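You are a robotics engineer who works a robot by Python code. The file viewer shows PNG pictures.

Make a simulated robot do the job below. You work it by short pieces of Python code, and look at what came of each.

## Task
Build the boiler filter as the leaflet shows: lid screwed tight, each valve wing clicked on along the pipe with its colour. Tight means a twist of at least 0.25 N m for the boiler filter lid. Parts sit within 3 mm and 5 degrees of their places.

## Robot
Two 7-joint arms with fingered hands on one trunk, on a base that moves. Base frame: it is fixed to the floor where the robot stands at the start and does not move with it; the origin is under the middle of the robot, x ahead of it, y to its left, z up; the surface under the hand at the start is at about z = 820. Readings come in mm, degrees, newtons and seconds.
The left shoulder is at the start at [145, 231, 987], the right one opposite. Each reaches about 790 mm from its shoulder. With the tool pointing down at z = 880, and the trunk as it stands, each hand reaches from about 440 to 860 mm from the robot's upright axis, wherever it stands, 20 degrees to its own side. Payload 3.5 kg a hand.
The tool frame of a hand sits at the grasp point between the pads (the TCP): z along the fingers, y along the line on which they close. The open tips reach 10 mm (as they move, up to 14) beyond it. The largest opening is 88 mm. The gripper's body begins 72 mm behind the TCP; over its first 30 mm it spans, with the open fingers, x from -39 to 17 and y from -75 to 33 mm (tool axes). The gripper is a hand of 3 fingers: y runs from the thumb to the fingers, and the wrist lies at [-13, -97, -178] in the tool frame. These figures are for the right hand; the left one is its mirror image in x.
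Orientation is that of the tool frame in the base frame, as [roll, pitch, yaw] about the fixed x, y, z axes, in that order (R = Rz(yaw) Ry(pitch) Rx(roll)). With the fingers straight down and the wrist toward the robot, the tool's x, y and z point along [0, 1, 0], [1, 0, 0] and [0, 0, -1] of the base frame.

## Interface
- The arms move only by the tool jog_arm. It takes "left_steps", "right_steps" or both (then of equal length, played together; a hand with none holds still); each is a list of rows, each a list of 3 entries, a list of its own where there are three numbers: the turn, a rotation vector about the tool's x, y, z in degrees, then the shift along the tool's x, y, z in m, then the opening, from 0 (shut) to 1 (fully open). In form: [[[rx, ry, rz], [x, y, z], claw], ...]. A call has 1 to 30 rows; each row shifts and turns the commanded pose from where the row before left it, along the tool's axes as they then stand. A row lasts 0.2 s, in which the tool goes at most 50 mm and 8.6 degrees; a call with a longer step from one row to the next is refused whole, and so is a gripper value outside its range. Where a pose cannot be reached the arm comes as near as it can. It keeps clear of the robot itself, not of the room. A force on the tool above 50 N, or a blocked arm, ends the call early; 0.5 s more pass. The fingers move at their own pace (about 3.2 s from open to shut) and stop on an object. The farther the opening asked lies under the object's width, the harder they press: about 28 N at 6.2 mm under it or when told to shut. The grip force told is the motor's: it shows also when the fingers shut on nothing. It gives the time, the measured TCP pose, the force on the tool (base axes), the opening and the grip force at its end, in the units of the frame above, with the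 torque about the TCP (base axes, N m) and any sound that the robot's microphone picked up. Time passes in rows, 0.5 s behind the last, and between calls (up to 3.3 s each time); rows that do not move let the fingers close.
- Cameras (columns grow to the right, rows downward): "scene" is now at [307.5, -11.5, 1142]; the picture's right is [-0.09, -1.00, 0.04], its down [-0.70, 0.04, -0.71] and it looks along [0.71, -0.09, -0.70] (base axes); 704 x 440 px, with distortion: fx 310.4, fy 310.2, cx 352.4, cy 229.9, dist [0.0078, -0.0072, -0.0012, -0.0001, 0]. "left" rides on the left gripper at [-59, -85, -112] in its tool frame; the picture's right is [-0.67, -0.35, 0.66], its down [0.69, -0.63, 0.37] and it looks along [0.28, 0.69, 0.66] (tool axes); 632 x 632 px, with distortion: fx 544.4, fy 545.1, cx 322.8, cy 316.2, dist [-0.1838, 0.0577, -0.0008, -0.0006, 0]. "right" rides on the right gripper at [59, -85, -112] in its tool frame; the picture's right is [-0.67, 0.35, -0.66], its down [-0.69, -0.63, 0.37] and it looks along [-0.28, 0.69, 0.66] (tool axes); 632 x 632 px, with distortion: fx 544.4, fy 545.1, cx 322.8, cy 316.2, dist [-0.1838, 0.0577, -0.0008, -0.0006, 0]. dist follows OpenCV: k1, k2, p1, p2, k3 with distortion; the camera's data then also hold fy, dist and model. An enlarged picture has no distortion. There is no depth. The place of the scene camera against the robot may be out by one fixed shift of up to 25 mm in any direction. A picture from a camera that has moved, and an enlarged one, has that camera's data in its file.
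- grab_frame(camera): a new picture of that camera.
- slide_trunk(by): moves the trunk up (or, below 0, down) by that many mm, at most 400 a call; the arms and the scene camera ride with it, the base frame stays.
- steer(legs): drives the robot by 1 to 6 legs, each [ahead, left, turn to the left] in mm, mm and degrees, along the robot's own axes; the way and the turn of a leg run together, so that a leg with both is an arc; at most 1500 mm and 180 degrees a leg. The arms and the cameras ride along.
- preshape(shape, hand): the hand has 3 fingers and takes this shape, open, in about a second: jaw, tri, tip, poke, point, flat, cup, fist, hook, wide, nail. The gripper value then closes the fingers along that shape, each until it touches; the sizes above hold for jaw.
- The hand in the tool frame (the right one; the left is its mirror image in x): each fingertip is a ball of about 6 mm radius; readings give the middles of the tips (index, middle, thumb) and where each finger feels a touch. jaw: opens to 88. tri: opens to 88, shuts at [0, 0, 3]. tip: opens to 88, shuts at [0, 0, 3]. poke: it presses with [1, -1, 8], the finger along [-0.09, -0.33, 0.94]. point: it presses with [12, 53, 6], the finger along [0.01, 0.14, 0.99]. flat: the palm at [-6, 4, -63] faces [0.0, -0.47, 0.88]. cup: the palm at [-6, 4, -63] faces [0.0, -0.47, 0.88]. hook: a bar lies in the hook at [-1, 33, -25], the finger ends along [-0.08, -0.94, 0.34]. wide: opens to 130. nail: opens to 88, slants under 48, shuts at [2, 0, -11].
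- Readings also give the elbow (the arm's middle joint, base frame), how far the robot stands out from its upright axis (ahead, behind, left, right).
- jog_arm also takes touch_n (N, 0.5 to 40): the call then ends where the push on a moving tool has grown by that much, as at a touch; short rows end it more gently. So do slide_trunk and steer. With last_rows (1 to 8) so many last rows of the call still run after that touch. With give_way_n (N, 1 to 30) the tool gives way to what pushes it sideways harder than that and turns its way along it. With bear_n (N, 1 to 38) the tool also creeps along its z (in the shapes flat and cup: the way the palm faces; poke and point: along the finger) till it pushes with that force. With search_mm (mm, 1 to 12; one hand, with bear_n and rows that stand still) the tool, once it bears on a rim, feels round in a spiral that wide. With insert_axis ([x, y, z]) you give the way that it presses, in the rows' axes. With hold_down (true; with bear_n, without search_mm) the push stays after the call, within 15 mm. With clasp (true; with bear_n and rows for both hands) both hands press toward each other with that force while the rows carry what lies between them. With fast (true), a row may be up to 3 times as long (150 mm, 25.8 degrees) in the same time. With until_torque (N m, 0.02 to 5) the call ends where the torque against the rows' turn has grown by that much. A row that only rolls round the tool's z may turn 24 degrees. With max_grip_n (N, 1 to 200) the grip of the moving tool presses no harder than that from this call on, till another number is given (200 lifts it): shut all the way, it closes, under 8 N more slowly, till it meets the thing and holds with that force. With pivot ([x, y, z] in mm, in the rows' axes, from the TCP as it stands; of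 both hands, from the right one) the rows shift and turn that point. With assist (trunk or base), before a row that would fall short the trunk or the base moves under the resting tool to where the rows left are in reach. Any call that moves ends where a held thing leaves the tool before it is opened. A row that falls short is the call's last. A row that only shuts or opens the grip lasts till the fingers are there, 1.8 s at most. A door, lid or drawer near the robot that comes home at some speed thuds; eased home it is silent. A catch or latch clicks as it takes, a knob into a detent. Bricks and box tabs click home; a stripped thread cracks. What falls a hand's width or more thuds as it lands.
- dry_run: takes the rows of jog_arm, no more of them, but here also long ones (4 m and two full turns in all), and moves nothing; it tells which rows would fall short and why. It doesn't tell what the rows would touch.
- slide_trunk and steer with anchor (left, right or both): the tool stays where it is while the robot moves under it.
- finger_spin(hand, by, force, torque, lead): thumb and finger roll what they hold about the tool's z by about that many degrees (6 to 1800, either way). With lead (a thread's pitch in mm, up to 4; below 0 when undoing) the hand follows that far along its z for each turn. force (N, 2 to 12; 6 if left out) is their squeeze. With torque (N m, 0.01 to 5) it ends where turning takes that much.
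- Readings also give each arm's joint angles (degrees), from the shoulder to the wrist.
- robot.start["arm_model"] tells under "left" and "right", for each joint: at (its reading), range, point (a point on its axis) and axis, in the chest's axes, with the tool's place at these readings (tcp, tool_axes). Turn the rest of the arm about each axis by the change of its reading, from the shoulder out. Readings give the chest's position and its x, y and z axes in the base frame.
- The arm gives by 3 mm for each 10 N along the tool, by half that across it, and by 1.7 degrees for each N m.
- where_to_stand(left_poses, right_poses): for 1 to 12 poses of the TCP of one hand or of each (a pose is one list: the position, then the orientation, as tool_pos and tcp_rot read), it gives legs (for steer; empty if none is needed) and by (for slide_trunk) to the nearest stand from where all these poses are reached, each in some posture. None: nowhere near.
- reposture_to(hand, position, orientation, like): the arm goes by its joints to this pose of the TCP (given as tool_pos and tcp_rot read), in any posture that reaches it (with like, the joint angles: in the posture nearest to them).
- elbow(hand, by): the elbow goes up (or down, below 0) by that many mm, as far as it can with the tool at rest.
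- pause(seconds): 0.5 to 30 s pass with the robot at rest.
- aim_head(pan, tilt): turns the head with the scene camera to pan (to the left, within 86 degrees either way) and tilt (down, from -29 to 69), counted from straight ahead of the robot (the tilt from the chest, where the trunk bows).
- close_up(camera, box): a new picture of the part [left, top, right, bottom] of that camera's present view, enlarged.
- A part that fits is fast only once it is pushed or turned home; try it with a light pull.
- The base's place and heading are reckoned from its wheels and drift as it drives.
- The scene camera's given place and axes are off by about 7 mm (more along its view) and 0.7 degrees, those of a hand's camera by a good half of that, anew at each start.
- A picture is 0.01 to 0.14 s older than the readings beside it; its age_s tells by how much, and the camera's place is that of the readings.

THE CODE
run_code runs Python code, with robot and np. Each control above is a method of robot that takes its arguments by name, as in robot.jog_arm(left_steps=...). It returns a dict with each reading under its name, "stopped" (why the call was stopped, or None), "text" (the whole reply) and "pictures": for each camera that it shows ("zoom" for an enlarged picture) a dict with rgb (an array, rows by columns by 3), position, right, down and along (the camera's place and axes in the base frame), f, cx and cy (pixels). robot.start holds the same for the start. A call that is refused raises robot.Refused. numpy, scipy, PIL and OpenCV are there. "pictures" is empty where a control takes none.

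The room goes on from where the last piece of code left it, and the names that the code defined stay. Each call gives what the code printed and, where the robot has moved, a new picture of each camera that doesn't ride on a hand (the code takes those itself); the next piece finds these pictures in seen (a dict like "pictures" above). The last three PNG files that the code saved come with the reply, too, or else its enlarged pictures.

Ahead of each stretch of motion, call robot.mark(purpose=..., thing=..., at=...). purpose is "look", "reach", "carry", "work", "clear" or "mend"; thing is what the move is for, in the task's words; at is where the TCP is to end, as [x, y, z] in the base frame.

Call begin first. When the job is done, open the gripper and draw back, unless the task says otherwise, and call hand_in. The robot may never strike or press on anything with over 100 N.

Request:
begin()

```text
The code runs in /workdir/runs/start0.
t: 0.0
left_tool_pos: [541.8, 207.6, 1107.9]
left_tcp_rot: [-179.9, 0.0, 90.0]
left_force: [0.3, 0.7, 0.9]
left_wrist_torque: [0.02, -0.02, 0.0]
left_opening: 87.7
left_grip_force: 0.0
left_shape: jaw
left_fingertips: [[-5.1, 49.1, 2.4], [8.9, 50.0, 2.8], [-0.4, -49.1, 0.8]]
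left_joint angles: [132.5, 76.4, -57.8, 99.9, 137.2, -128.8, 100.2]
left_elbow: [329.0, 429.7, 1127.2]
right_tool_pos: [429.4, -179.7, 1154.8]
right_tcp_rot: [-179.8, 0.0, 90.0]
right_force: [-0.3, -0.3, -0.9]
right_wrist_torque: [0.02, -0.01, 0.01]
right_opening: 87.7
right_grip_force: 0.0
right_shape: jaw
right_fingertips: [[5.1, 48.6, 2.7], [-9.3, 49.9, 3.6], [0.5, -50.0, 0.1]]
right_joint angles: [154.4, 79.4, -66.7, 108.1, -125.7, 138.6, -167.1]
right_elbow: [279.1, -425.6, 1178.5]
trunk travel left (down, up): [-73.0, 381.0]
robot x, y, heading: [1.2, -0.4, 0.2]
stands out: [605.0, 244.0, 499.0, 495.0]
chest position: [86.1, 0.4, 976.8]
chest axes: [[0.927, 0.0, -0.3752], [0.0, 1.0, -0.0001], [0.3752, 0.0001, 0.927]]
head pan, tilt: [-5.4, 22.4]
at 0 s; pictures: scene
```

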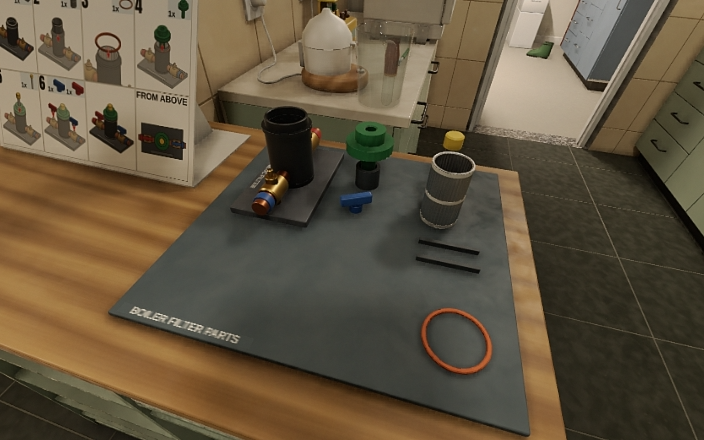

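```python
from PIL import Image
import cv2, json
print({k:v for k,v in robot.start.items() if k not in('pictures','text')})
p=robot.start['pictures']['scene']
print({k:v for k,v in p.items() if k!='rgb'})
r=robot.close_up(camera='scene',box=[0,0,220,190])
print(r['text'])
Image.fromarray(r['pictures']['zoom']['rgb']).save('a.png')
r=robot.close_up(camera='scene',box=[220,90,400,240])
Image.fromarray(r['pictures']['zoom']['rgb']).save('b.png')
r=robot.close_up(camera='scene',box=[340,110,540,290])
Image.fromarray(r['pictures']['zoom']['rgb']).save('c.png')
print({k:v for k,v in r['pictures']['zoom'].items() if k!='rgb'})
```

```text
{'stopped': None, 't': 0.0, 'left_tool_pos': [541.8, 207.6, 1107.9], 'left_tcp_rot': [-179.9, 0.0, 90.0], 'left_force': [0.3, 0.7, 0.9], 'left_wrist_torque': [0.02, -0.02, 0.0], 'left_opening': 87.7, 'left_grip_force': 0.0, 'left_shape': 'jaw', 'left_fingertips': [[-5.1, 49.1, 2.4], [8.9, 50.0, 2.8], [-0.4, -49.1, 0.8]], 'left_joint angles': [132.5, 76.4, -57.8, 99.9, 137.2, -128.8, 100.2], 'left_elbow': [329.0, 429.7, 1127.2], 'right_tool_pos': [429.4, -179.7, 1154.8], 'right_tcp_rot': [-179.8, 0.0, 90.0], 'right_force': [-0.3, -0.3, -0.9], 'right_wrist_torque': [0.02, -0.01, 0.01], 'right_opening': 87.7, 'right_grip_force': 0.0, 'right_shape': 'jaw', 'right_fingertips': [[5.1, 48.6, 2.7], [-9.3, 49.9, 3.6], [0.5, -50.0, 0.1]], 'right_joint angles': [154.4, 79.4, -66.7, 108.1, -125.7, 138.6, -167.1], 'right_elbow': [279.1, -425.6, 1178.5], 'trunk travel left (down, up)': [-73.0, 381.0], 'robot x, y, heading': [1.2, -0.4, 0.2], 'stands out': [605.0, 244.0, 499.0, 495.0], 'chest position': [86.1, 0.4, 976.8], 'chest axes': [[0.927, 0.0, -0.3752], [0.0, 1.0, -0.0001], [0.3752, 0.0001, 0.927]], 'head pan, tilt': [-5.4, 22.4], 'arm_model': {'left':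 {'at': [132.49, 76.44, -57.76, 99.94, 137.2, -128.83, 100.23], 'range': [[-66.0, 170.0], [-23.0, 147.0], [-147.0, 147.0], [2.0, 144.0], [-164.0, 164.0], [-164.0, 164.0], [-172.0, 172.0]], 'point': [[35.3, 173.0, 0.0], [49.9, 230.5, 31.9], [83.7, 295.4, 84.8], [167.6, 427.5, 229.0], [188.7, 372.5, 304.7], [209.1, 219.2, 422.5], [256.4, 219.2, 394.3]], 'axis': [[0.0014, -0.9553, -0.2956], [-0.6786, -0.218, 0.7014], [-0.3743, -0.719, -0.5856], [0.9111, -0.1677, -0.3764], [-0.1052, 0.7885, -0.606], [-0.866, 0.1528, -0.4762], [-0.8591, -0.0003, 0.5118]], 'slides': [False, False, False, False, False, False, False], 'tcp': [366.1, 206.6, 294.5], 'tool_axes': [[-0.0007, 1.0, -0.0006], [0.9258, 0.0009, 0.3781], [0.3781, -0.0003, -0.9258]]}, 'right': {'at': [154.39, 79.37, -66.7, 108.09, -125.74, 138.62, -167.07], 'range': [[-66.0, 170.0], [-23.0, 147.0], [-147.0, 147.0], [2.0, 144.0], [-164.0, 164.0], [-164.0, 164.0], [-172.0, 172.0]], 'point': [[35.3, -173.1, 0.0], [43.8, -229.3, 36.2], [61.7, -294.4, 96.2], [103.4, -426.7, 257.5], [102.3, -361.1, 327.5], [88.7, -192.7, 423.5], [135.9, -192.6, 395.3]], 'axis': [[-0.0013, -0.9554, 0.2955], [0.9036, -0.1277, -0.4088], [0.1987, -0.7206, 0.6643], [-0.98, -0.1523, 0.128], [-0.0702, 0.8668, 0.4937], [0.3298, 0.8443, -0.4223], [0.859, 0.0007, -0.512]], 'slides': [False, False, False, False, False, False, False], 'tcp': [245.5, -179.8, 295.4], 'tool_axes': [[-0.0007, 1.0, 0.0002], [0.9259, 0.0006, 0.3779], [0.3779, 0.0005, -0.9259]]}}}
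{'position': array([ 307.5,  -11.5, 1142. ]), 'right': array([-0.0874, -0.9955,  0.0354]), 'down': array([-0.6986,  0.0359, -0.7146]), 'along': array([ 0.7102, -0.0872, -0.6986]), 'f': 310.4, 'cx': 352.4, 'cy': 229.9, 'fy': 310.2, 'dist': array([ 0.0078, -0.0072, -0.0012, -0.0001,  0.    ]), 'model': 'radial', 'age_s': 0.027}
2.30 times; it has an f, cx and cy of its own
{'position': array([ 307.5,  -11.5, 1142. ]), 'right': array([-0.0874, -0.9955,  0.0354]), 'down': array([-0.6986,  0.0359, -0.7146]), 'along': array([ 0.7102, -0.0872, -0.6986]), 'f': 762.2, 'cx': 137.1, 'cy': 293.7, 'age_s': 0.027}
at 0 s; pictures: a.png, b.png, c.png
```

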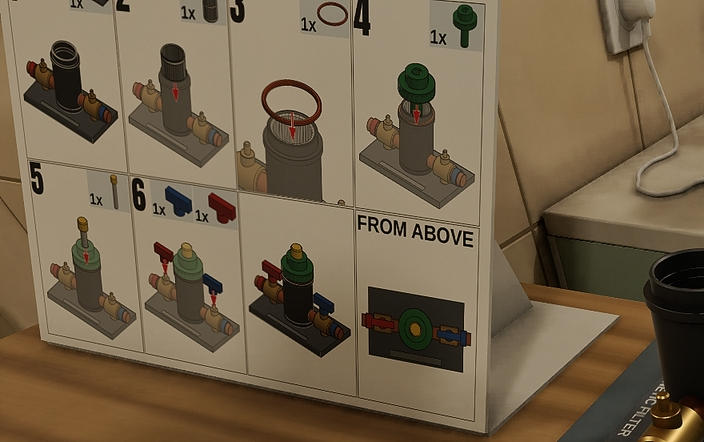

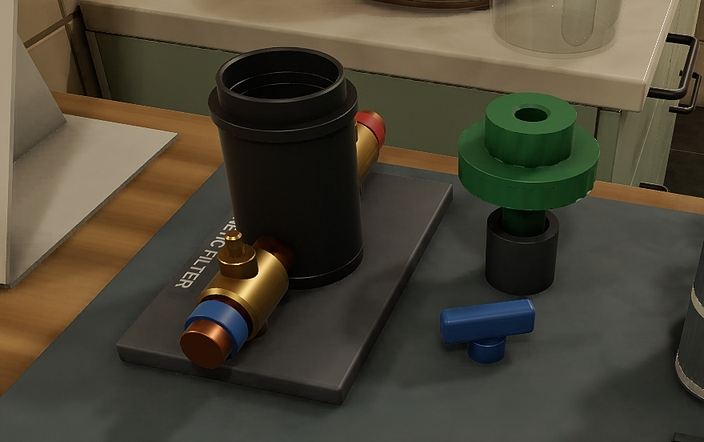

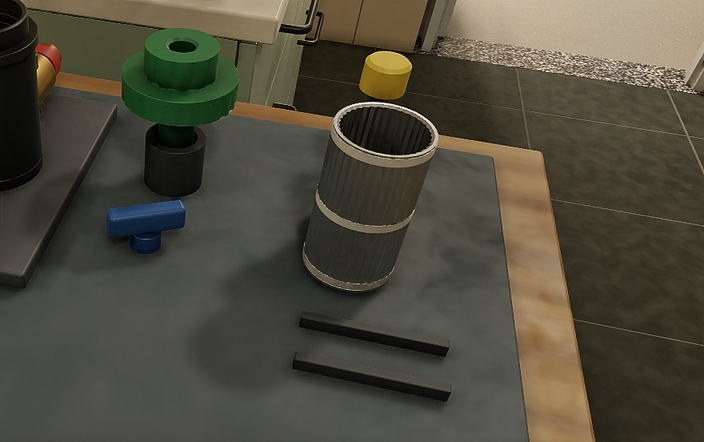

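```python
def save(p,n): Image.fromarray(p['rgb']).save(n)
S0=robot.start['pictures']['scene']
L0=robot.grab_frame(camera='left')['pictures']['left']; save(L0,'a.png')
R0=robot.grab_frame(camera='right')['pictures']['right']; save(R0,'b.png')
print({k:v for k,v in L0.items() if k!='rgb'})
print({k:v for k,v in R0.items() if k!='rgb'})
```

```text
{'position': array([ 457.3,  146.3, 1220.8]), 'right': array([-0.3481, -0.6701, -0.6555]), 'down': array([-0.6305,  0.6849, -0.3652]), 'along': array([ 0.6937,  0.2861, -0.661 ]), 'f': 544.4, 'cx': 322.8, 'cy': 316.2, 'fy': 545.1, 'dist': array([-0.1838,  0.0577, -0.0008, -0.0006,  0.    ]), 'model': 'radial', 'age_s': 0.043}
{'position': array([ 345.8, -122. , 1267.4]), 'right': array([ 0.3501, -0.6702,  0.6544]), 'down': array([-0.6306, -0.6853, -0.3645]), 'along': array([ 0.6927, -0.285 , -0.6625]), 'f': 544.4, 'cx': 322.8, 'cy': 316.2, 'fy': 545.1, 'dist': array([-0.1838,  0.0577, -0.0008, -0.0006,  0.    ]), 'model': 'radial', 'age_s': 0.021}
at 0 s; pictures: a.png, b.png
```

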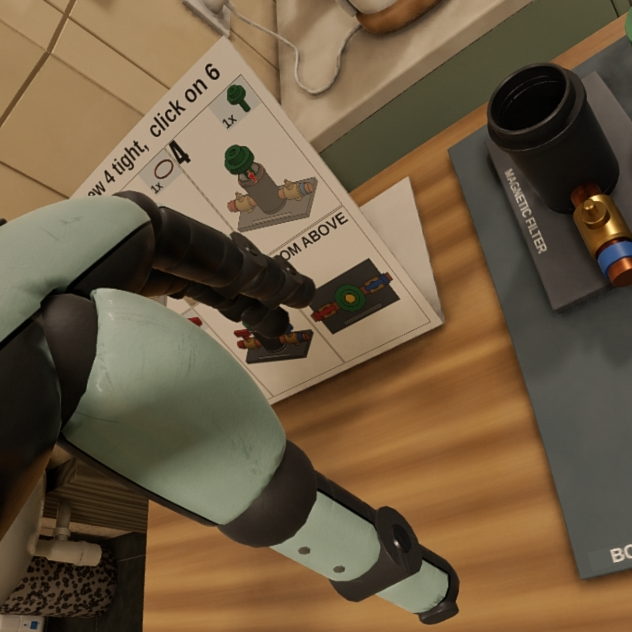

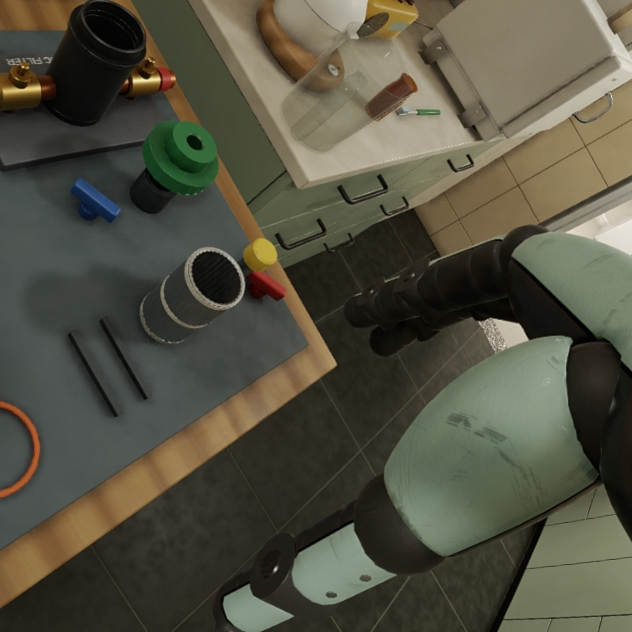

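```python
def zoom(cam,box,n=None):
    p=robot.close_up(camera=cam,box=[int(b) for b in box])['pictures']['zoom']
    if n: save(p,n)
    return p
ZS={}
ZS['body']=zoom('scene',[230,95,350,230])
ZS['lid']=zoom('scene',[320,110,420,220])
ZS['str']=zoom('scene',[400,120,500,235])
ZS['ring']=zoom('scene',[400,290,520,390])
ZS['bars']=zoom('scene',[400,220,500,290])
ZR={}
ZR['body']=zoom('right',[0,0,190,190])
ZR['lid']=zoom('right',[60,100,230,240])
ZR['str']=zoom('right',[130,210,300,360])
ZL={}
ZL['body']=zoom('left',[440,50,632,310])
robot.mark(purpose='look',thing='leaflet')
r=robot.aim_head(pan=35,tilt=5)
print(r['text'])
S1=robot.grab_frame(camera='scene')['pictures']['scene']
save(ZR['body'],'a.png');save(ZR['lid'],'b.png');save(ZR['str'],'c.png')
```

```text
t: 1.5
left_tool_pos: [541.5, 207.8, 1107.6]
left_tcp_rot: [-179.9, 0.0, 90.0]
left_force: [0.3, 0.1, 0.4]
left_wrist_torque: [0.0, 0.02, 0.01]
left_opening: 87.7
left_grip_force: 0.1
left_shape: jaw
left_fingertips: [[-5.1, 49.1, 2.4], [8.9, 50.0, 2.8], [-0.4, -49.1, 0.8]]
left_joint angles: [132.5, 76.5, -57.8, 100.0, 137.3, -128.8, 100.2]
left_elbow: [329.0, 429.7, 1127.2]
right_tool_pos: [429.7, -179.5, 1154.3]
right_tcp_rot: [-179.8, 0.0, 90.0]
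right_force: [-0.2, 0.4, -0.3]
right_wrist_torque: [-0.02, 0.01, -0.04]
right_opening: 87.8
right_grip_force: 0.0
right_shape: jaw
right_fingertips: [[5.1, 48.6, 2.7], [-9.3, 49.9, 3.6], [0.5, -50.0, 0.1]]
right_joint angles: [154.3, 79.4, -66.7, 108.1, -125.7, 138.6, -167.0]
right_elbow: [279.1, -425.6, 1178.5]
trunk travel left (down, up): [-73.0, 381.0]
robot x, y, heading: [1.2, -0.4, 0.2]
stands out: [605.0, 244.0, 499.0, 495.0]
chest position: [86.1, 0.4, 976.8]
chest axes: [[0.927, 0.0, -0.3752], [0.0, 1.0, -0.0001], [0.3752, 0.0001, 0.927]]
head pan, tilt: [34.9, 4.9]
at 1 s; pictures: scene, a.png, b.png, c.png
```

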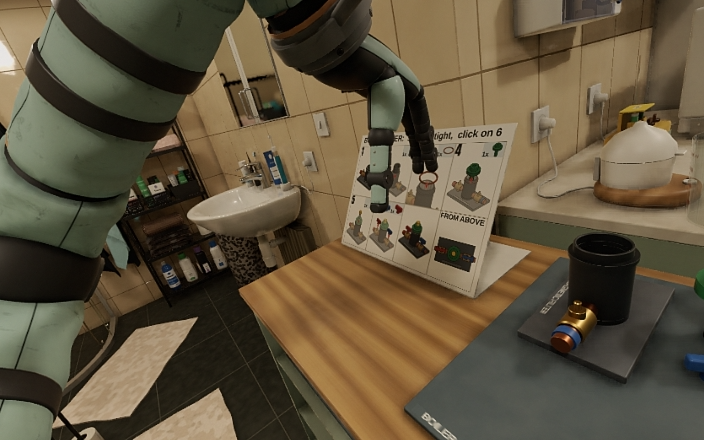

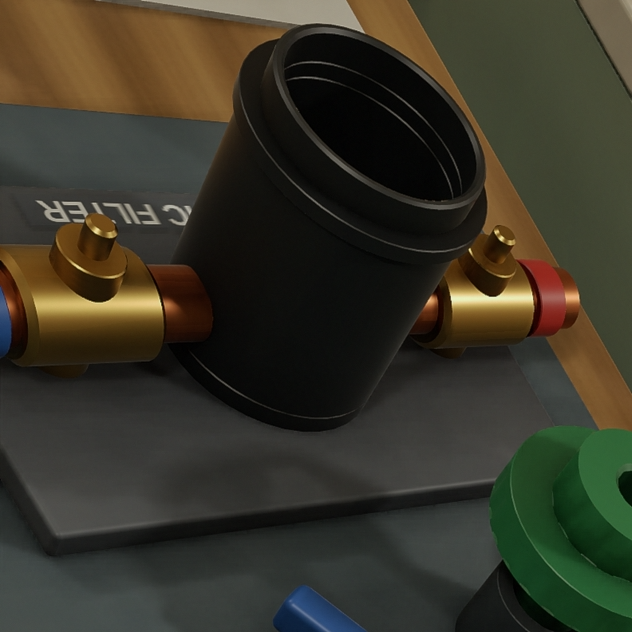

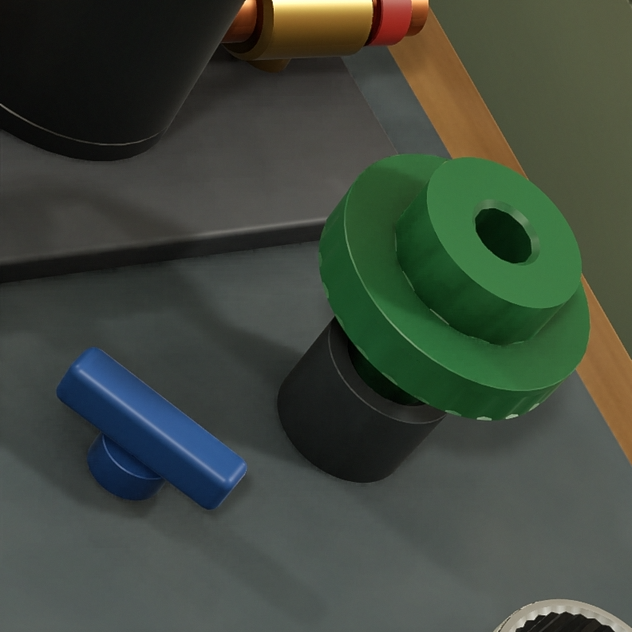

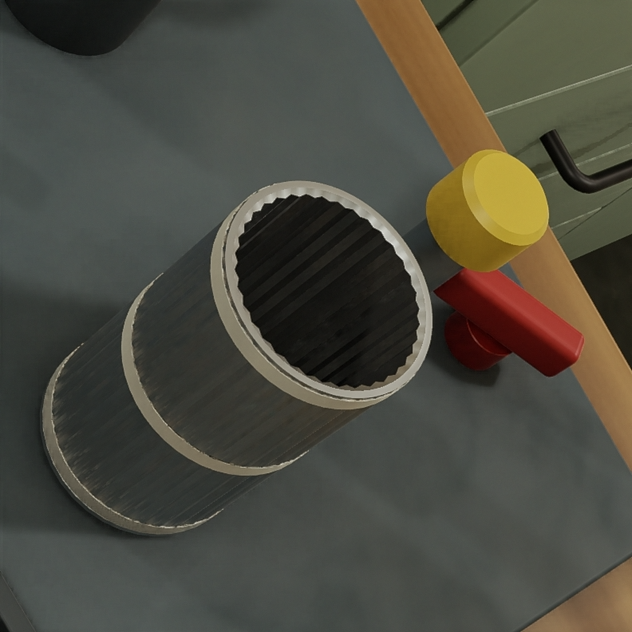

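```python
zoom('scene',[335,115,525,235],'a.png')
zoom('scene',[335,190,505,300],'b.png')
zoom('left',[70,30,330,290],'c.png')
ZS1={}
ZS1['body']=zoom('scene',[510,220,690,390])
```

```text
at 1 s; pictures: a.png, b.png, c.png
```

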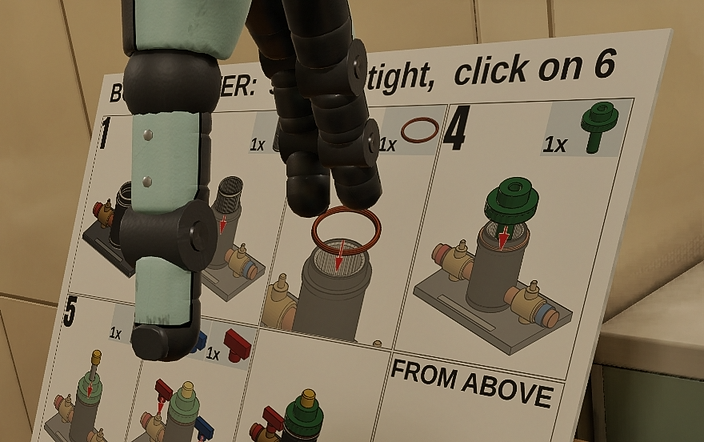

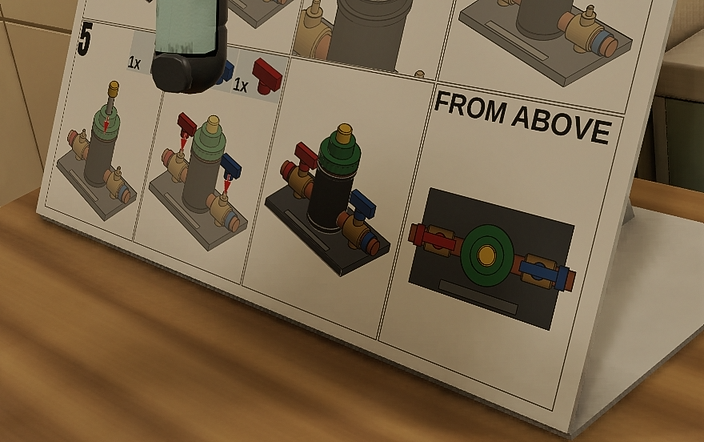

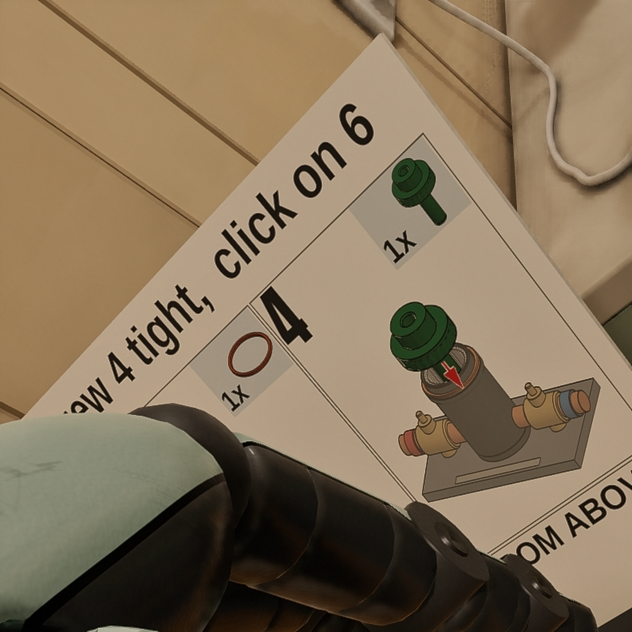

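```python
zoom('left',[215,135,320,235],'a.png')
zoom('scene',[405,160,490,212],'b.png')
zoom('scene',[365,208,445,262],'c.png')
```

```text
at 1 s; pictures: a.png, b.png, c.png
```

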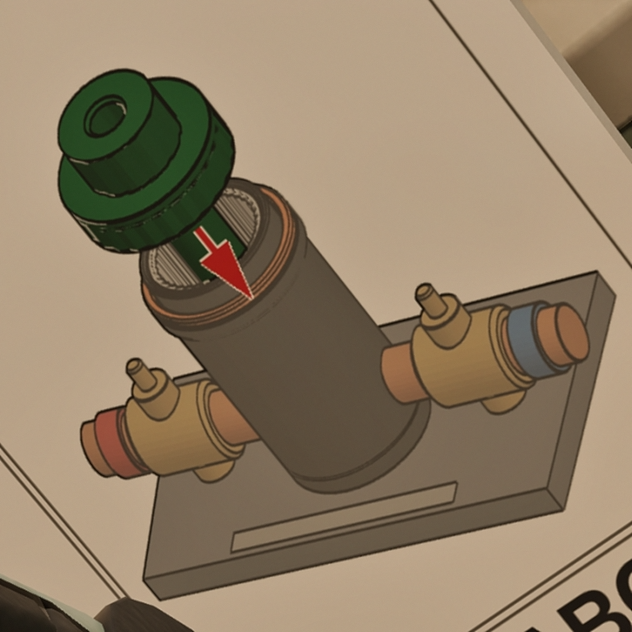

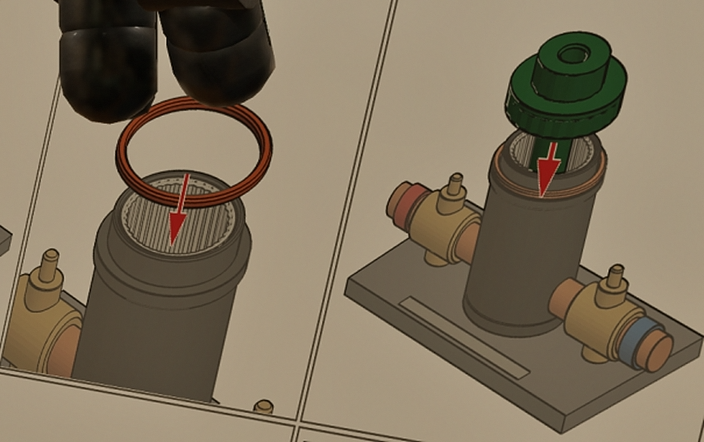

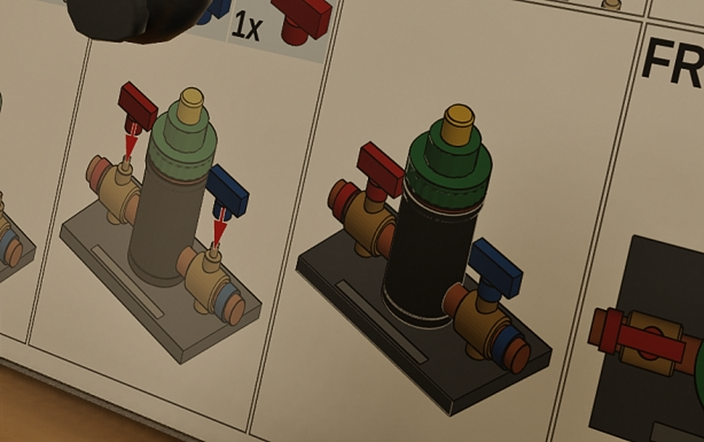

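```python
from scipy.spatial.transform import Rotation as Rot
from scipy.optimize import least_squares
ZS1['hand']=zoom('scene',[350,130,460,230])
save(ZS['body'],'a.png');save(ZL['body'],'b.png');save(ZS1['body'],'c.png')
for k,p in [('s',ZS['body']),('l',ZL['body']),('s1',ZS1['body']),('r',ZR['body'])]: print(k,p['rgb'].shape,{k:v for k,v in p.items() if k!='rgb'})
```

```text
s (442, 704, 3) {'position': array([ 307.5,  -11.5, 1142. ]), 'right': array([-0.0874, -0.9955,  0.0354]), 'down': array([-0.6986,  0.0359, -0.7146]), 'along': array([ 0.7102, -0.0872, -0.6986]), 'f': 1016.8, 'cx': 556.0, 'cy': 440.9, 'age_s': 0.027}
l (632, 632, 3) {'position': array([ 457.3,  146.3, 1220.8]), 'right': array([-0.3481, -0.6701, -0.6555]), 'down': array([-0.6305,  0.6849, -0.3652]), 'along': array([ 0.6937,  0.2861, -0.661 ]), 'f': 1191.8, 'cx': -172.5, 'cy': 645.5, 'age_s': 0.043}
s1 (442, 704, 3) {'position': array([ 302.9,   71.6, 1185.1]), 'right': array([ 0.5306, -0.82  , -0.2147]), 'down': array([-0.4389, -0.0491, -0.8972]), 'along': array([ 0.7252,  0.5702, -0.3859]), 'f': 799.6, 'cx': -250.4, 'cy': 25.0, 'age_s': 0.036}
r (632, 632, 3) {'position': array([ 345.8, -122. , 1267.4]), 'right': array([ 0.3501, -0.6702,  0.6544]), 'down': array([-0.6306, -0.6853, -0.3645]), 'along': array([ 0.6927, -0.285 , -0.6625]), 'f': 1502.9, 'cx': 1005.9, 'cy': 985.4, 'age_s': 0.021}
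at 1 s; pictures: a.png, b.png, c.png
```

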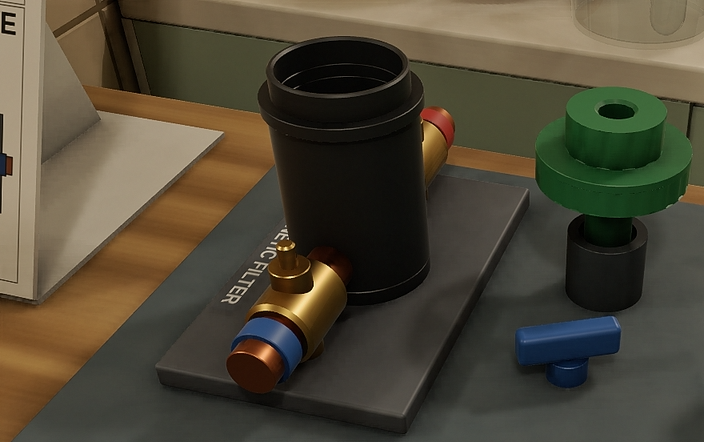

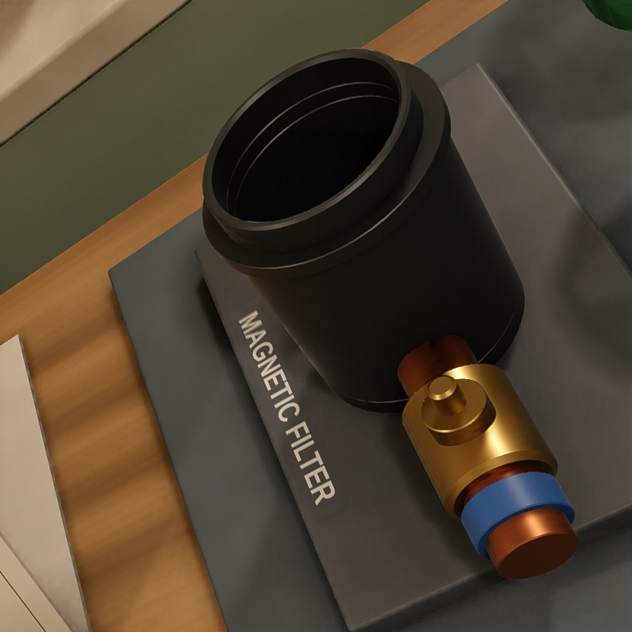

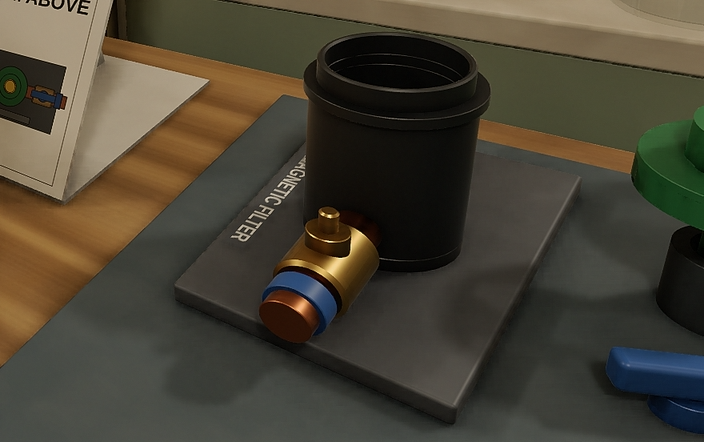

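```python
def axes(p): return np.array([p['right'],p['down'],p['along']],float)
def ray(p,u,v):
    x=(u-p['cx'])/p['f']; y=(v-p['cy'])/p.get('fy',p['f'])
    if 'dist' in p and p['dist'] is not None:
        K=np.array([[p['f'],0,p['cx']],[0,p.get('fy',p['f']),p['cy']],[0,0,1]])
        x,y=cv2.undistortPointsIter(np.array([[[u,v]]],float),K,np.array(p['dist'],float),None,None,(3,100,1e-9)).ravel()
    d=np.array([x,y,1])@axes(p); return np.array(p['position'],float),d/np.linalg.norm(d)
def proj(p,X):
    X=np.atleast_2d(np.array(X,float)); c=(X-p['position'])@axes(p).T
    x=c[:,0]/c[:,2];y=c[:,1]/c[:,2]
    if 'dist' in p and p['dist'] is not None:
        k1,k2,p1,p2,k3=p['dist'];r2=x*x+y*y;s=1+k1*r2+k2*r2**2+k3*r2**3
        x,y=x*s+2*p1*x*y+p2*(r2+2*x*x),y*s+p1*(r2+2*y*y)+2*p2*x*y
    return np.c_[p['cx']+p['f']*x,p['cy']+p.get('fy',p['f'])*y]
def onz(p,u,v,z):
    o,d=ray(p,u,v); return o+d*(z-o[2])/d[2]
def tri(*obs):
    A=np.zeros((3,3));b=np.zeros(3);rs=[ray(*o) for o in obs]
    for o,d in rs:
        M=np.eye(3)-np.outer(d,d);A+=M;b+=M@o
    X=np.linalg.solve(A,b)
    return X.round(1),[round(float(np.linalg.norm(np.cross(X-o,d))),1) for o,d in rs]
np.set_printoptions(suppress=True,precision=2,linewidth=160)
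s,l,s1,rr=ZS['body'],ZL['body'],ZS1['body'],ZR['body']
print('blue stem',tri((l,441,386),(rr,100,224)),tri((l,441,386),(rr,100,224),(s,285,245),(s1,328,212)))
print('neck',tri((l,308,139),(rr,380,116)),tri((l,308,139),(rr,380,116),(s,338,68),(s1,398,61)))
print('plate near right',tri((rr,53,541),(s,406,419),(s1,455,409)))
print('plate far right',tri((l,478,64),(s,529,188),(s1,580,177)))
print('plate near left',tri((l,349,625),(s,156,367),(s1,175,286)))
print('lid hole',tri((ZR['lid'],507,232),(s,616,108)))
save(ZS1['hand'],'a.png');save(ZS['str'],'b.png');save(ZS['ring'],'c.png')
```

```text
blue stem (array([683.6,  74.1, 900.6]), [0.7, 0.7]) (array([683.1,  67. , 899.5]), [6.9, 7.0, 5.9, 8.5])
neck (array([746.3,  49.5, 949.5]), [0.2, 0.2]) (array([745.4,  42.6, 948.9]), [6.9, 6.5, 5.6, 9.0])
plate near right (array([614.9,  15.9, 863.3]), [5.6, 6.6, 1.8])
plate far right (array([839.9, -53.8, 829.2]), [6.7, 0.7, 7.3])
plate near left (array([691.6, 132.4, 824.6]), [6.2, 1.9, 8.0])
lid hole (array([722.7, -78. , 939.9]), [4.7, 4.7])
at 1 s; pictures: a.png, b.png, c.png
```

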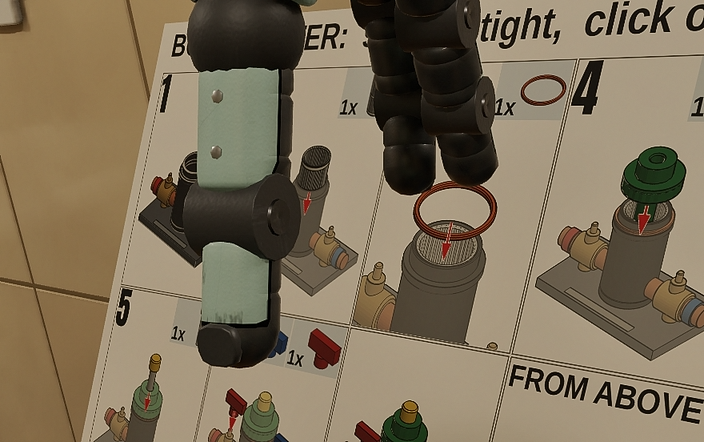

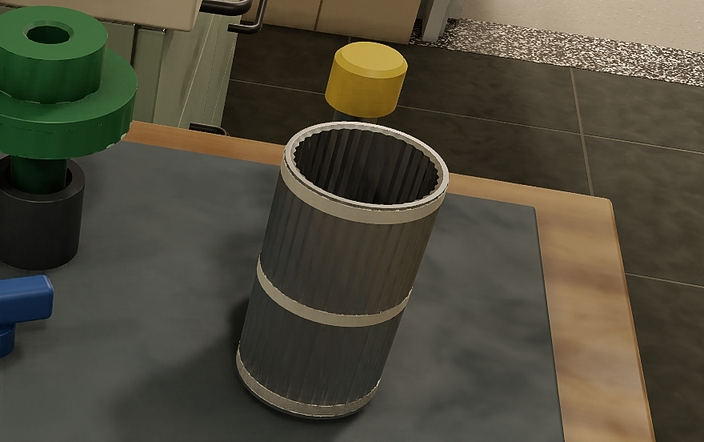

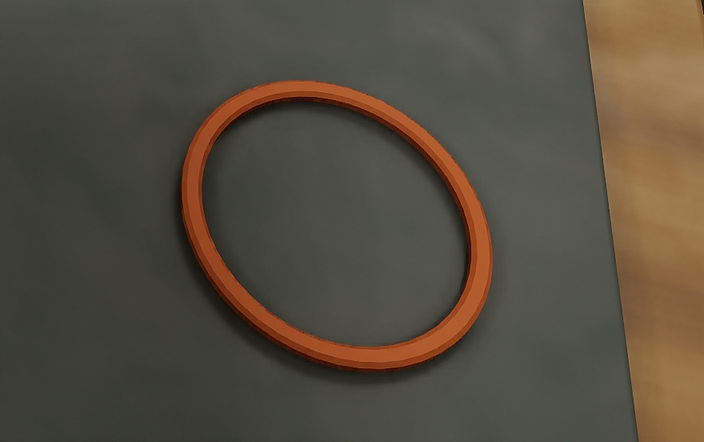

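```python
ZS1['leaf']=zoom('scene',[400,110,560,310])
ZS1['mat']=zoom('scene',[380,340,540,440])
robot.mark(purpose='look',thing='boiler filter parts')
r=robot.aim_head(pan=0,tilt=17)
ST=r
S2=robot.grab_frame(camera='scene')['pictures']['scene']
ZS2={}
ZS2['body']=zoom('scene',[240,110,400,270],'a.png')
ZS2['right']=zoom('scene',[360,140,570,330],'b.png')
ZR['bars']=zoom('right',[0,290,230,520],'c.png')
print({k:v for k,v in S2.items() if k!='rgb'})
```

```text
{'position': array([ 314.1,    0.1, 1152.3]), 'right': array([-0., -1.,  0.]), 'down': array([-0.63,  0.  , -0.78]), 'along': array([ 0.78, -0.  , -0.63]), 'f': 310.4, 'cx': 352.4, 'cy': 229.9, 'fy': 310.2, 'dist': array([ 0.01, -0.01, -0.  , -0.  ,  0.  ]), 'model': 'radial', 'age_s': 0.019}
at 3 s; pictures: scene, a.png, b.png, c.png
```

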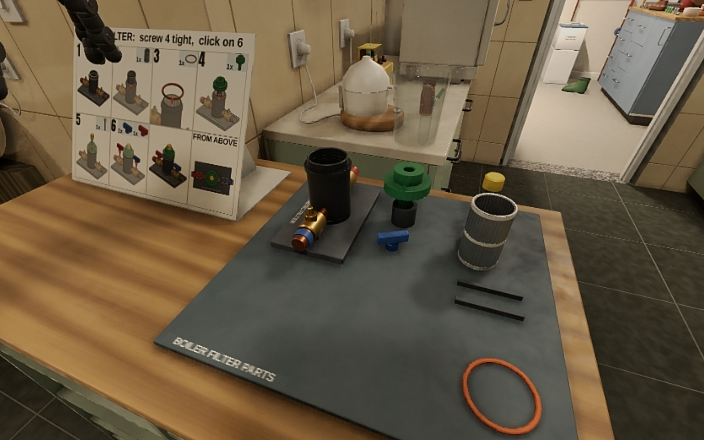

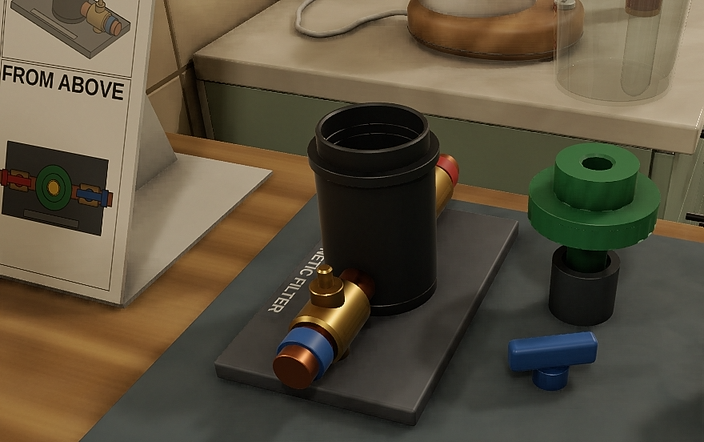

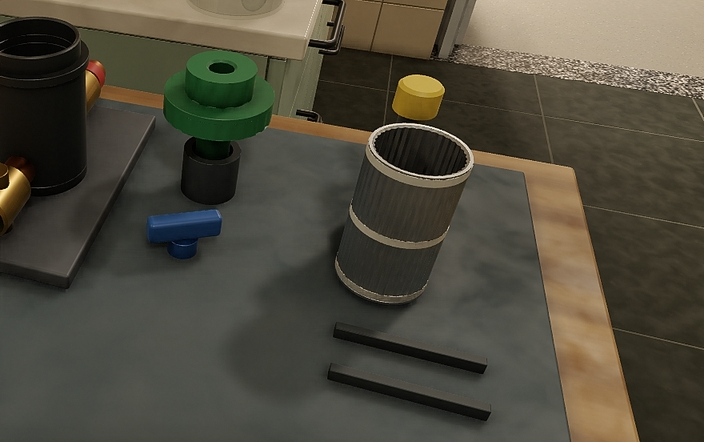

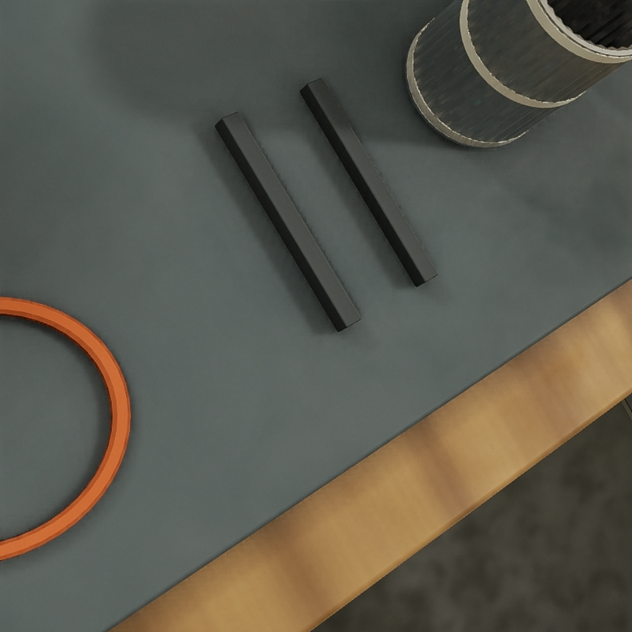

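```python
def frame(cam): return robot.grab_frame(camera=cam)['pictures'][cam]
def zat(cam,X,k=6,full=None):
    full=full or frame(cam)
    u,v=proj(full,X)[0]; H,W=full['rgb'].shape[:2]; w,h=W/k,H/k
    x0=min(max(u-w/2,0),W-w);y0=min(max(v-h/2,0),H-h)
    return zoom(cam,[x0,y0,x0+w,y0+h])
def grid(im,step=50):
    im=im.copy()
    for x in range(0,im.shape[1],step):
        for y in range(0,im.shape[0],step):
            cv2.drawMarker(im,(x,y),(0,255,255),cv2.MARKER_CROSS,5,1)
    return im
R1=frame('right');L1=frame('left')
print(R1['position'],L1['position'])
Z={}
Z['r_neck']=zat('right',[746,49.5,940],5,R1)
Z['l_neck']=zat('left',[746,49.5,940],4.5,L1)
Z['s_neck']=zat('scene',[746,36,940],6,S2)
def gam(im,g=0.6): return (255*(im/255.)**g).astype(np.uint8)
for k,n in zip(['r_neck','l_neck','s_neck'],'abc'): Image.fromarray(gam(Z[k]['rgb'])).save(n+'.png')
```

```text
[ 346.2 -121.8 1267. ] [ 457.2  146.5 1220.6]
at 3 s; pictures: a.png, b.png, c.png
```

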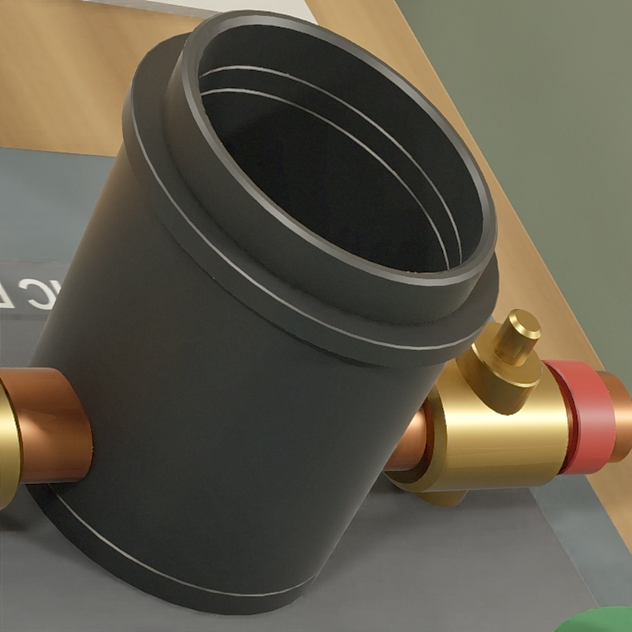

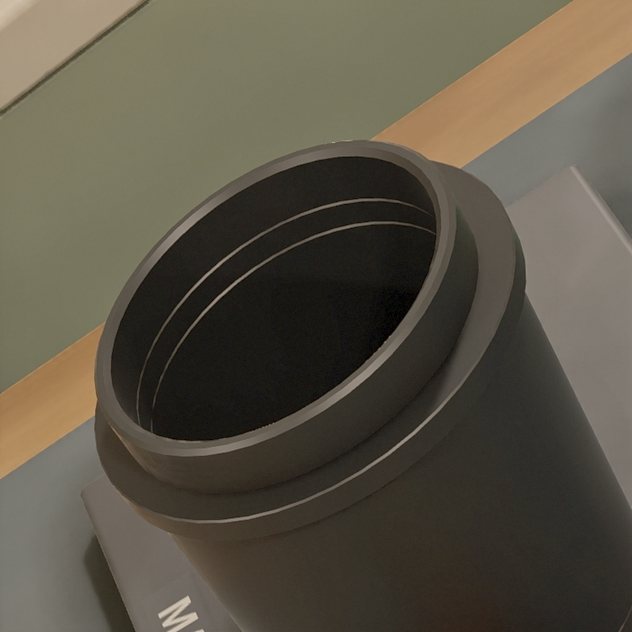

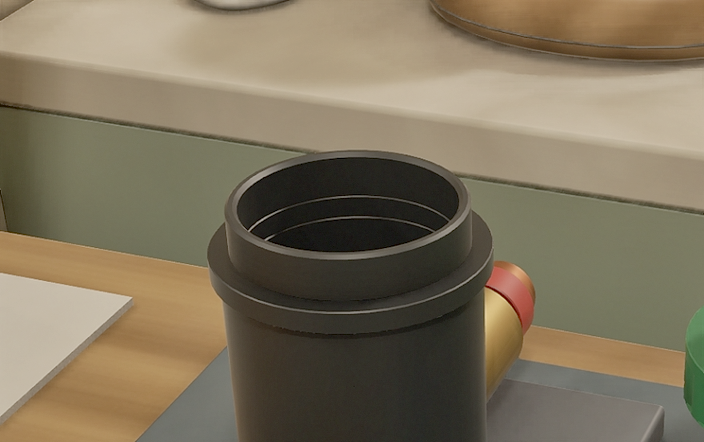

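```python
s2b,s2r=ZS2['body'],ZS2['right']
OBS={
'bstem':[('left',l,441,386),('right',rr,100,223),('scene',s,285,245),('scene',s1,328,212),('scene',s2b,324,269)],
'pl_nr':[('right',rr,53,541),('scene',s,406,419),('scene',s1,455,409),('scene',s2b,414,413),('scene',s2r,68,275)],
'pl_fr':[('left',l,478,64),('scene',s,529,188),('scene',s1,580,177),('scene',s2b,519,221),('left',Z['l_neck'],573,166),('scene',Z['s_neck'],663,407)],
'pl_nl':[('left',l,349,625),('scene',s,156,367),('scene',s1,175,286),('scene',s2b,215,365)],
'lidhole':[('right',ZR['lid'],507,232),('scene',s,616,108),('scene',s2b,598,162),('scene',s2r,222,67)],
'yellow':[('right',ZR['str'],507,193),('scene',ZS['str'],371,57),('scene',s2r,421,85)],
'bar1':[('right',ZR['bars'],347,325),('scene',s2r,490,410)],
'bar2':[('right',ZR['bars'],425,281),('scene',s2r,486,364)],
'mat_fr':[('right',R0,307,346),('scene',ZS['str'],535,208),('scene',s2r,524,172)],
'tab_fr':[('right',R0,336,366),('scene',ZS['str'],611,199),('scene',s2r,574,167)],
'mat_fl':[('left',l,108,270),('scene',s1,283,95),('scene',s,273,166)],
'foot':[('left',l,19,335),('scene',s,224,130),('scene',s1,210,78),('scene',s2b,272,170),('scene',Z['s_neck'],132,297)],
'mat_nl':[('left',L0,581,579),('scene',S0,110,313),('scene',S1,403,408),('scene',S2,154,342)],
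'leaf_tr':[('left',L0,224,37),('scene',S1,517,123),('scene',S2,254,34)],
}
CAL={'scene':np.zeros(9),'left':np.zeros(6),'right':np.zeros(6)}
def cor(cam,p,cal=None):
    c=(cal or CAL)[cam]; A=axes(p)
    q=dict(p); q['position']=p['position']+c[:3]@A+(c[6:9] if cam=='scene' else 0)
    A2=Rot.from_rotvec(np.radians(c[3:6])).as_matrix().T@A
    q['right'],q['down'],q['along']=A2; return q
def BA(OBS,extra=None,verbose=True):
    names=list(OBS)
    X0=[tri(*[(cor(c,p),u,v) for c,p,u,v in OBS[n]])[0] for n in names]
    x0=np.r_[CAL['scene'],CAL['left'],CAL['right'],np.ravel(X0)]
    def unpack(x): return {'scene':x[:9],'left':x[9:15],'right':x[15:21]},dict(zip(names,x[21:].reshape(-1,3)))
    def f(x):
        cal,P=unpack(x);res=[]
        for n in names:
            for c,p,u,v in OBS[n]:
                res+=list((proj(cor(c,p,cal),P[n])[0]-[u,v])/max(0.8,p['f']/1000))
        res+=list(cal['scene']/[4,4,6,.4,.4,.4,12,12,12])
        for c in('left','right'): res+=list(cal[c]/[2,2,3,.25,.25,.25])
        if extra: res+=extra(P)
        return np.array(res)
    so=least_squares(f,x0,loss='soft_l1'); cal,P=unpack(so.x)
    sd=np.sqrt(np.diag(np.linalg.inv(so.jac.T@so.jac)))
    if verbose:
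        for k in cal: print(k,cal[k])
        for i,n in enumerate(names): print(n,P[n],'sd',sd[21+3*i:24+3*i],[round(float(np.linalg.norm(proj(cor(c,p,cal),P[n])[0]-[u,v])),1) for c,p,u,v in OBS[n]])
    return cal,P
def ex(P): return [(P['pl_nr'][2]-P['pl_fr'][2])/.3,(P['pl_nl'][2]-P['pl_fr'][2])/.3,(P['mat_fr'][2]-P['mat_fl'][2])/.3,(P['mat_nl'][2]-P['mat_fl'][2])/.3,(P['bar1'][2]-P['bar2'][2])/.3,(P['tab_fr'][2]-820)/5]
CAL,P=BA(OBS,ex)
```

```text
scene [-2.65 -1.07  3.12 -0.01 -0.1   0.81  0.07 10.04  3.18]
left [ 0.15  0.32  0.48  0.   -0.01  0.03]
right [ 0.29  0.21  0.43  0.09  0.16 -0.07]
bstem [685.1   74.11 899.39] sd [3.66 2.04 3.63] [0.6, 1.0, 0.3, 0.4, 0.1]
pl_nr [636.74  27.84 841.27] sd [3.37 2.02 4.14] [1.9, 1.2, 0.4, 0.9, 3.0]
pl_fr [823.49 -40.14 841.24] sd [5.13 2.37 4.15] [0.8, 1.1, 0.6, 0.9, 0.5, 0.5]
pl_nl [678.49 139.73 841.2 ] sd [3.71 2.31 4.15] [3.6, 1.1, 1.6, 1.7]
lidhole [742.16 -73.62 929.  ] sd [4.21 2.26 3.42] [1.2, 0.9, 0.8, 0.7]
yellow [ 698.97 -185.79  937.87] sd [3.83 2.77 3.32] [0.8, 0.6, 0.5]
bar1 [ 538.6  -189.98  838.73] sd [2.7  2.68 4.22] [0.4, 0.3]
bar2 [ 568.23 -201.04  838.7 ] sd [2.9  2.79 4.22] [0.4, 0.3]
mat_fr [ 754.01 -313.02  829.8 ] sd [4.82 4.38 4.34] [0.7, 0.2, 1.0]
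tab_fr [ 770.74 -362.5   821.87] sd [5.29 4.85 4.36] [0.2, 0.7, 0.7]
mat_fl [907.76  98.57 829.78] sd [6.27 2.48 4.34] [2.6, 0.5, 34.1]
foot [927.5  146.33 827.56] sd [6.87 2.68 4.73] [1.2, 1.4, 1.0, 0.3, 1.3]
mat_nl [516.75 244.67 829.78] sd [2.58 2.88 4.33] [0.4, 1.0, 0.6, 0.3]
leaf_tr [ 890.73  163.61 1087.49] sd [7.46 2.51 2.71] [0.5, 0.9, 0.4]
at 3 s; pictures: none, as the robot has not moved
```

```python
OBS['mat_fl']=OBS['mat_fl'][:2]
CAL,P=BA(OBS,ex,verbose=False)
def circ(c,r,n=90):
    t=np.linspace(0,2*np.pi,n);return np.c_[c[0]+r*np.cos(t),c[1]+r*np.sin(t),np.full(n,c[2])]
def fitc(views,c0,r0,z=None):
    # views: (cam,pic,[(u,v)..]); level circle
    def f(x):
        res=[]
        for cam,p,pts in views:
            q=cor(cam,p); C=proj(q,circ([x[0],x[1],x[2] if z is None else z],x[3],721))
            for pt in pts:
                d=np.linalg.norm(C[:-1]-pt,axis=1);i=d.argmin();t=C[i+1]-C[i-1 if i else -2];t/=np.linalg.norm(t)
                e=np.array(pt)-C[i];res.append(t[0]*e[1]-t[1]*e[0])
        if z is not None: res.append(x[2]-z)
        return res
    so=least_squares(f,np.r_[c0,r0],diff_step=1e-5); return so.x,round(float(np.sqrt(np.mean(so.fun**2))),2)
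def over(cam,p,items,n=None,g=0.7):
    im=np.ascontiguousarray(gam(p['rgb'],g));q=cor(cam,p)
    for X in items:
        for u,v in proj(q,X):
            if abs(u)<3000 and abs(v)<3000: cv2.circle(im,(int(round(u)),int(round(v))),1 if len(np.atleast_2d(X))>3 else 3,(0,255,255),-1)
    if n: Image.fromarray(im).save(n)
    return im
rn,ln,sn=Z['r_neck'],Z['l_neck'],Z['s_neck']
print('neck inner',fitc([('right',rn,[(198,75),(255,25),(482,222),(420,272),(300,225),(380,75)]),('left',ln,[(111,375),(190,440),(437,215),(360,156),(300,411),(200,224)]),('scene',sn,[(236,210),(459,200),(350,157),(350,252)])],[746,49,949],28))
print('neck outer',fitc([('right',rn,[(180,75),(255,9),(496,222),(420,293),(300,248)]),('left',ln,[(95,375),(190,457),(457,220),(360,140),(300,430)]),('scene',sn,[(224,210),(471,203),(350,150),(350,262)])],[746,49,949],32))
print('flange',fitc([('right',rn,[(132,100),(200,237),(300,316),(410,349),(497,280)]),('left',ln,[(200,522),(300,502),(400,443),(500,313),(519,255),(480,178)]),('scene',sn,[(208,255),(340,313),(492,245),(260,300),(440,296)])],[746,49,935],38))
Z['r_str']=zat('right',[640,-175,885],5,R1);Z['s_str']=zat('scene',[640,-187,885],4.5,S2)
Z['s_lid']=zat('scene',[742,-86,890],5,S2)
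Z['r_lid']=zat('right',[742,-73,890],5.5,R1)
Z['s_ring']=zoom('scene',[440,350,570,438])
for k,n in zip(['r_str','s_str','s_lid'],'abc'): Image.fromarray(gam(Z[k]['rgb'])).save(n+'.png')
```

```text
neck inner (array([751.72,  49.63, 946.77,  27.95]), 1.83)
neck outer (array([752.39,  49.57, 945.95,  31.5 ]), 2.49)
flange (array([751.77,  49.45, 935.58,  36.51]), 1.77)
at 3 s; pictures: a.png, b.png, c.png
```

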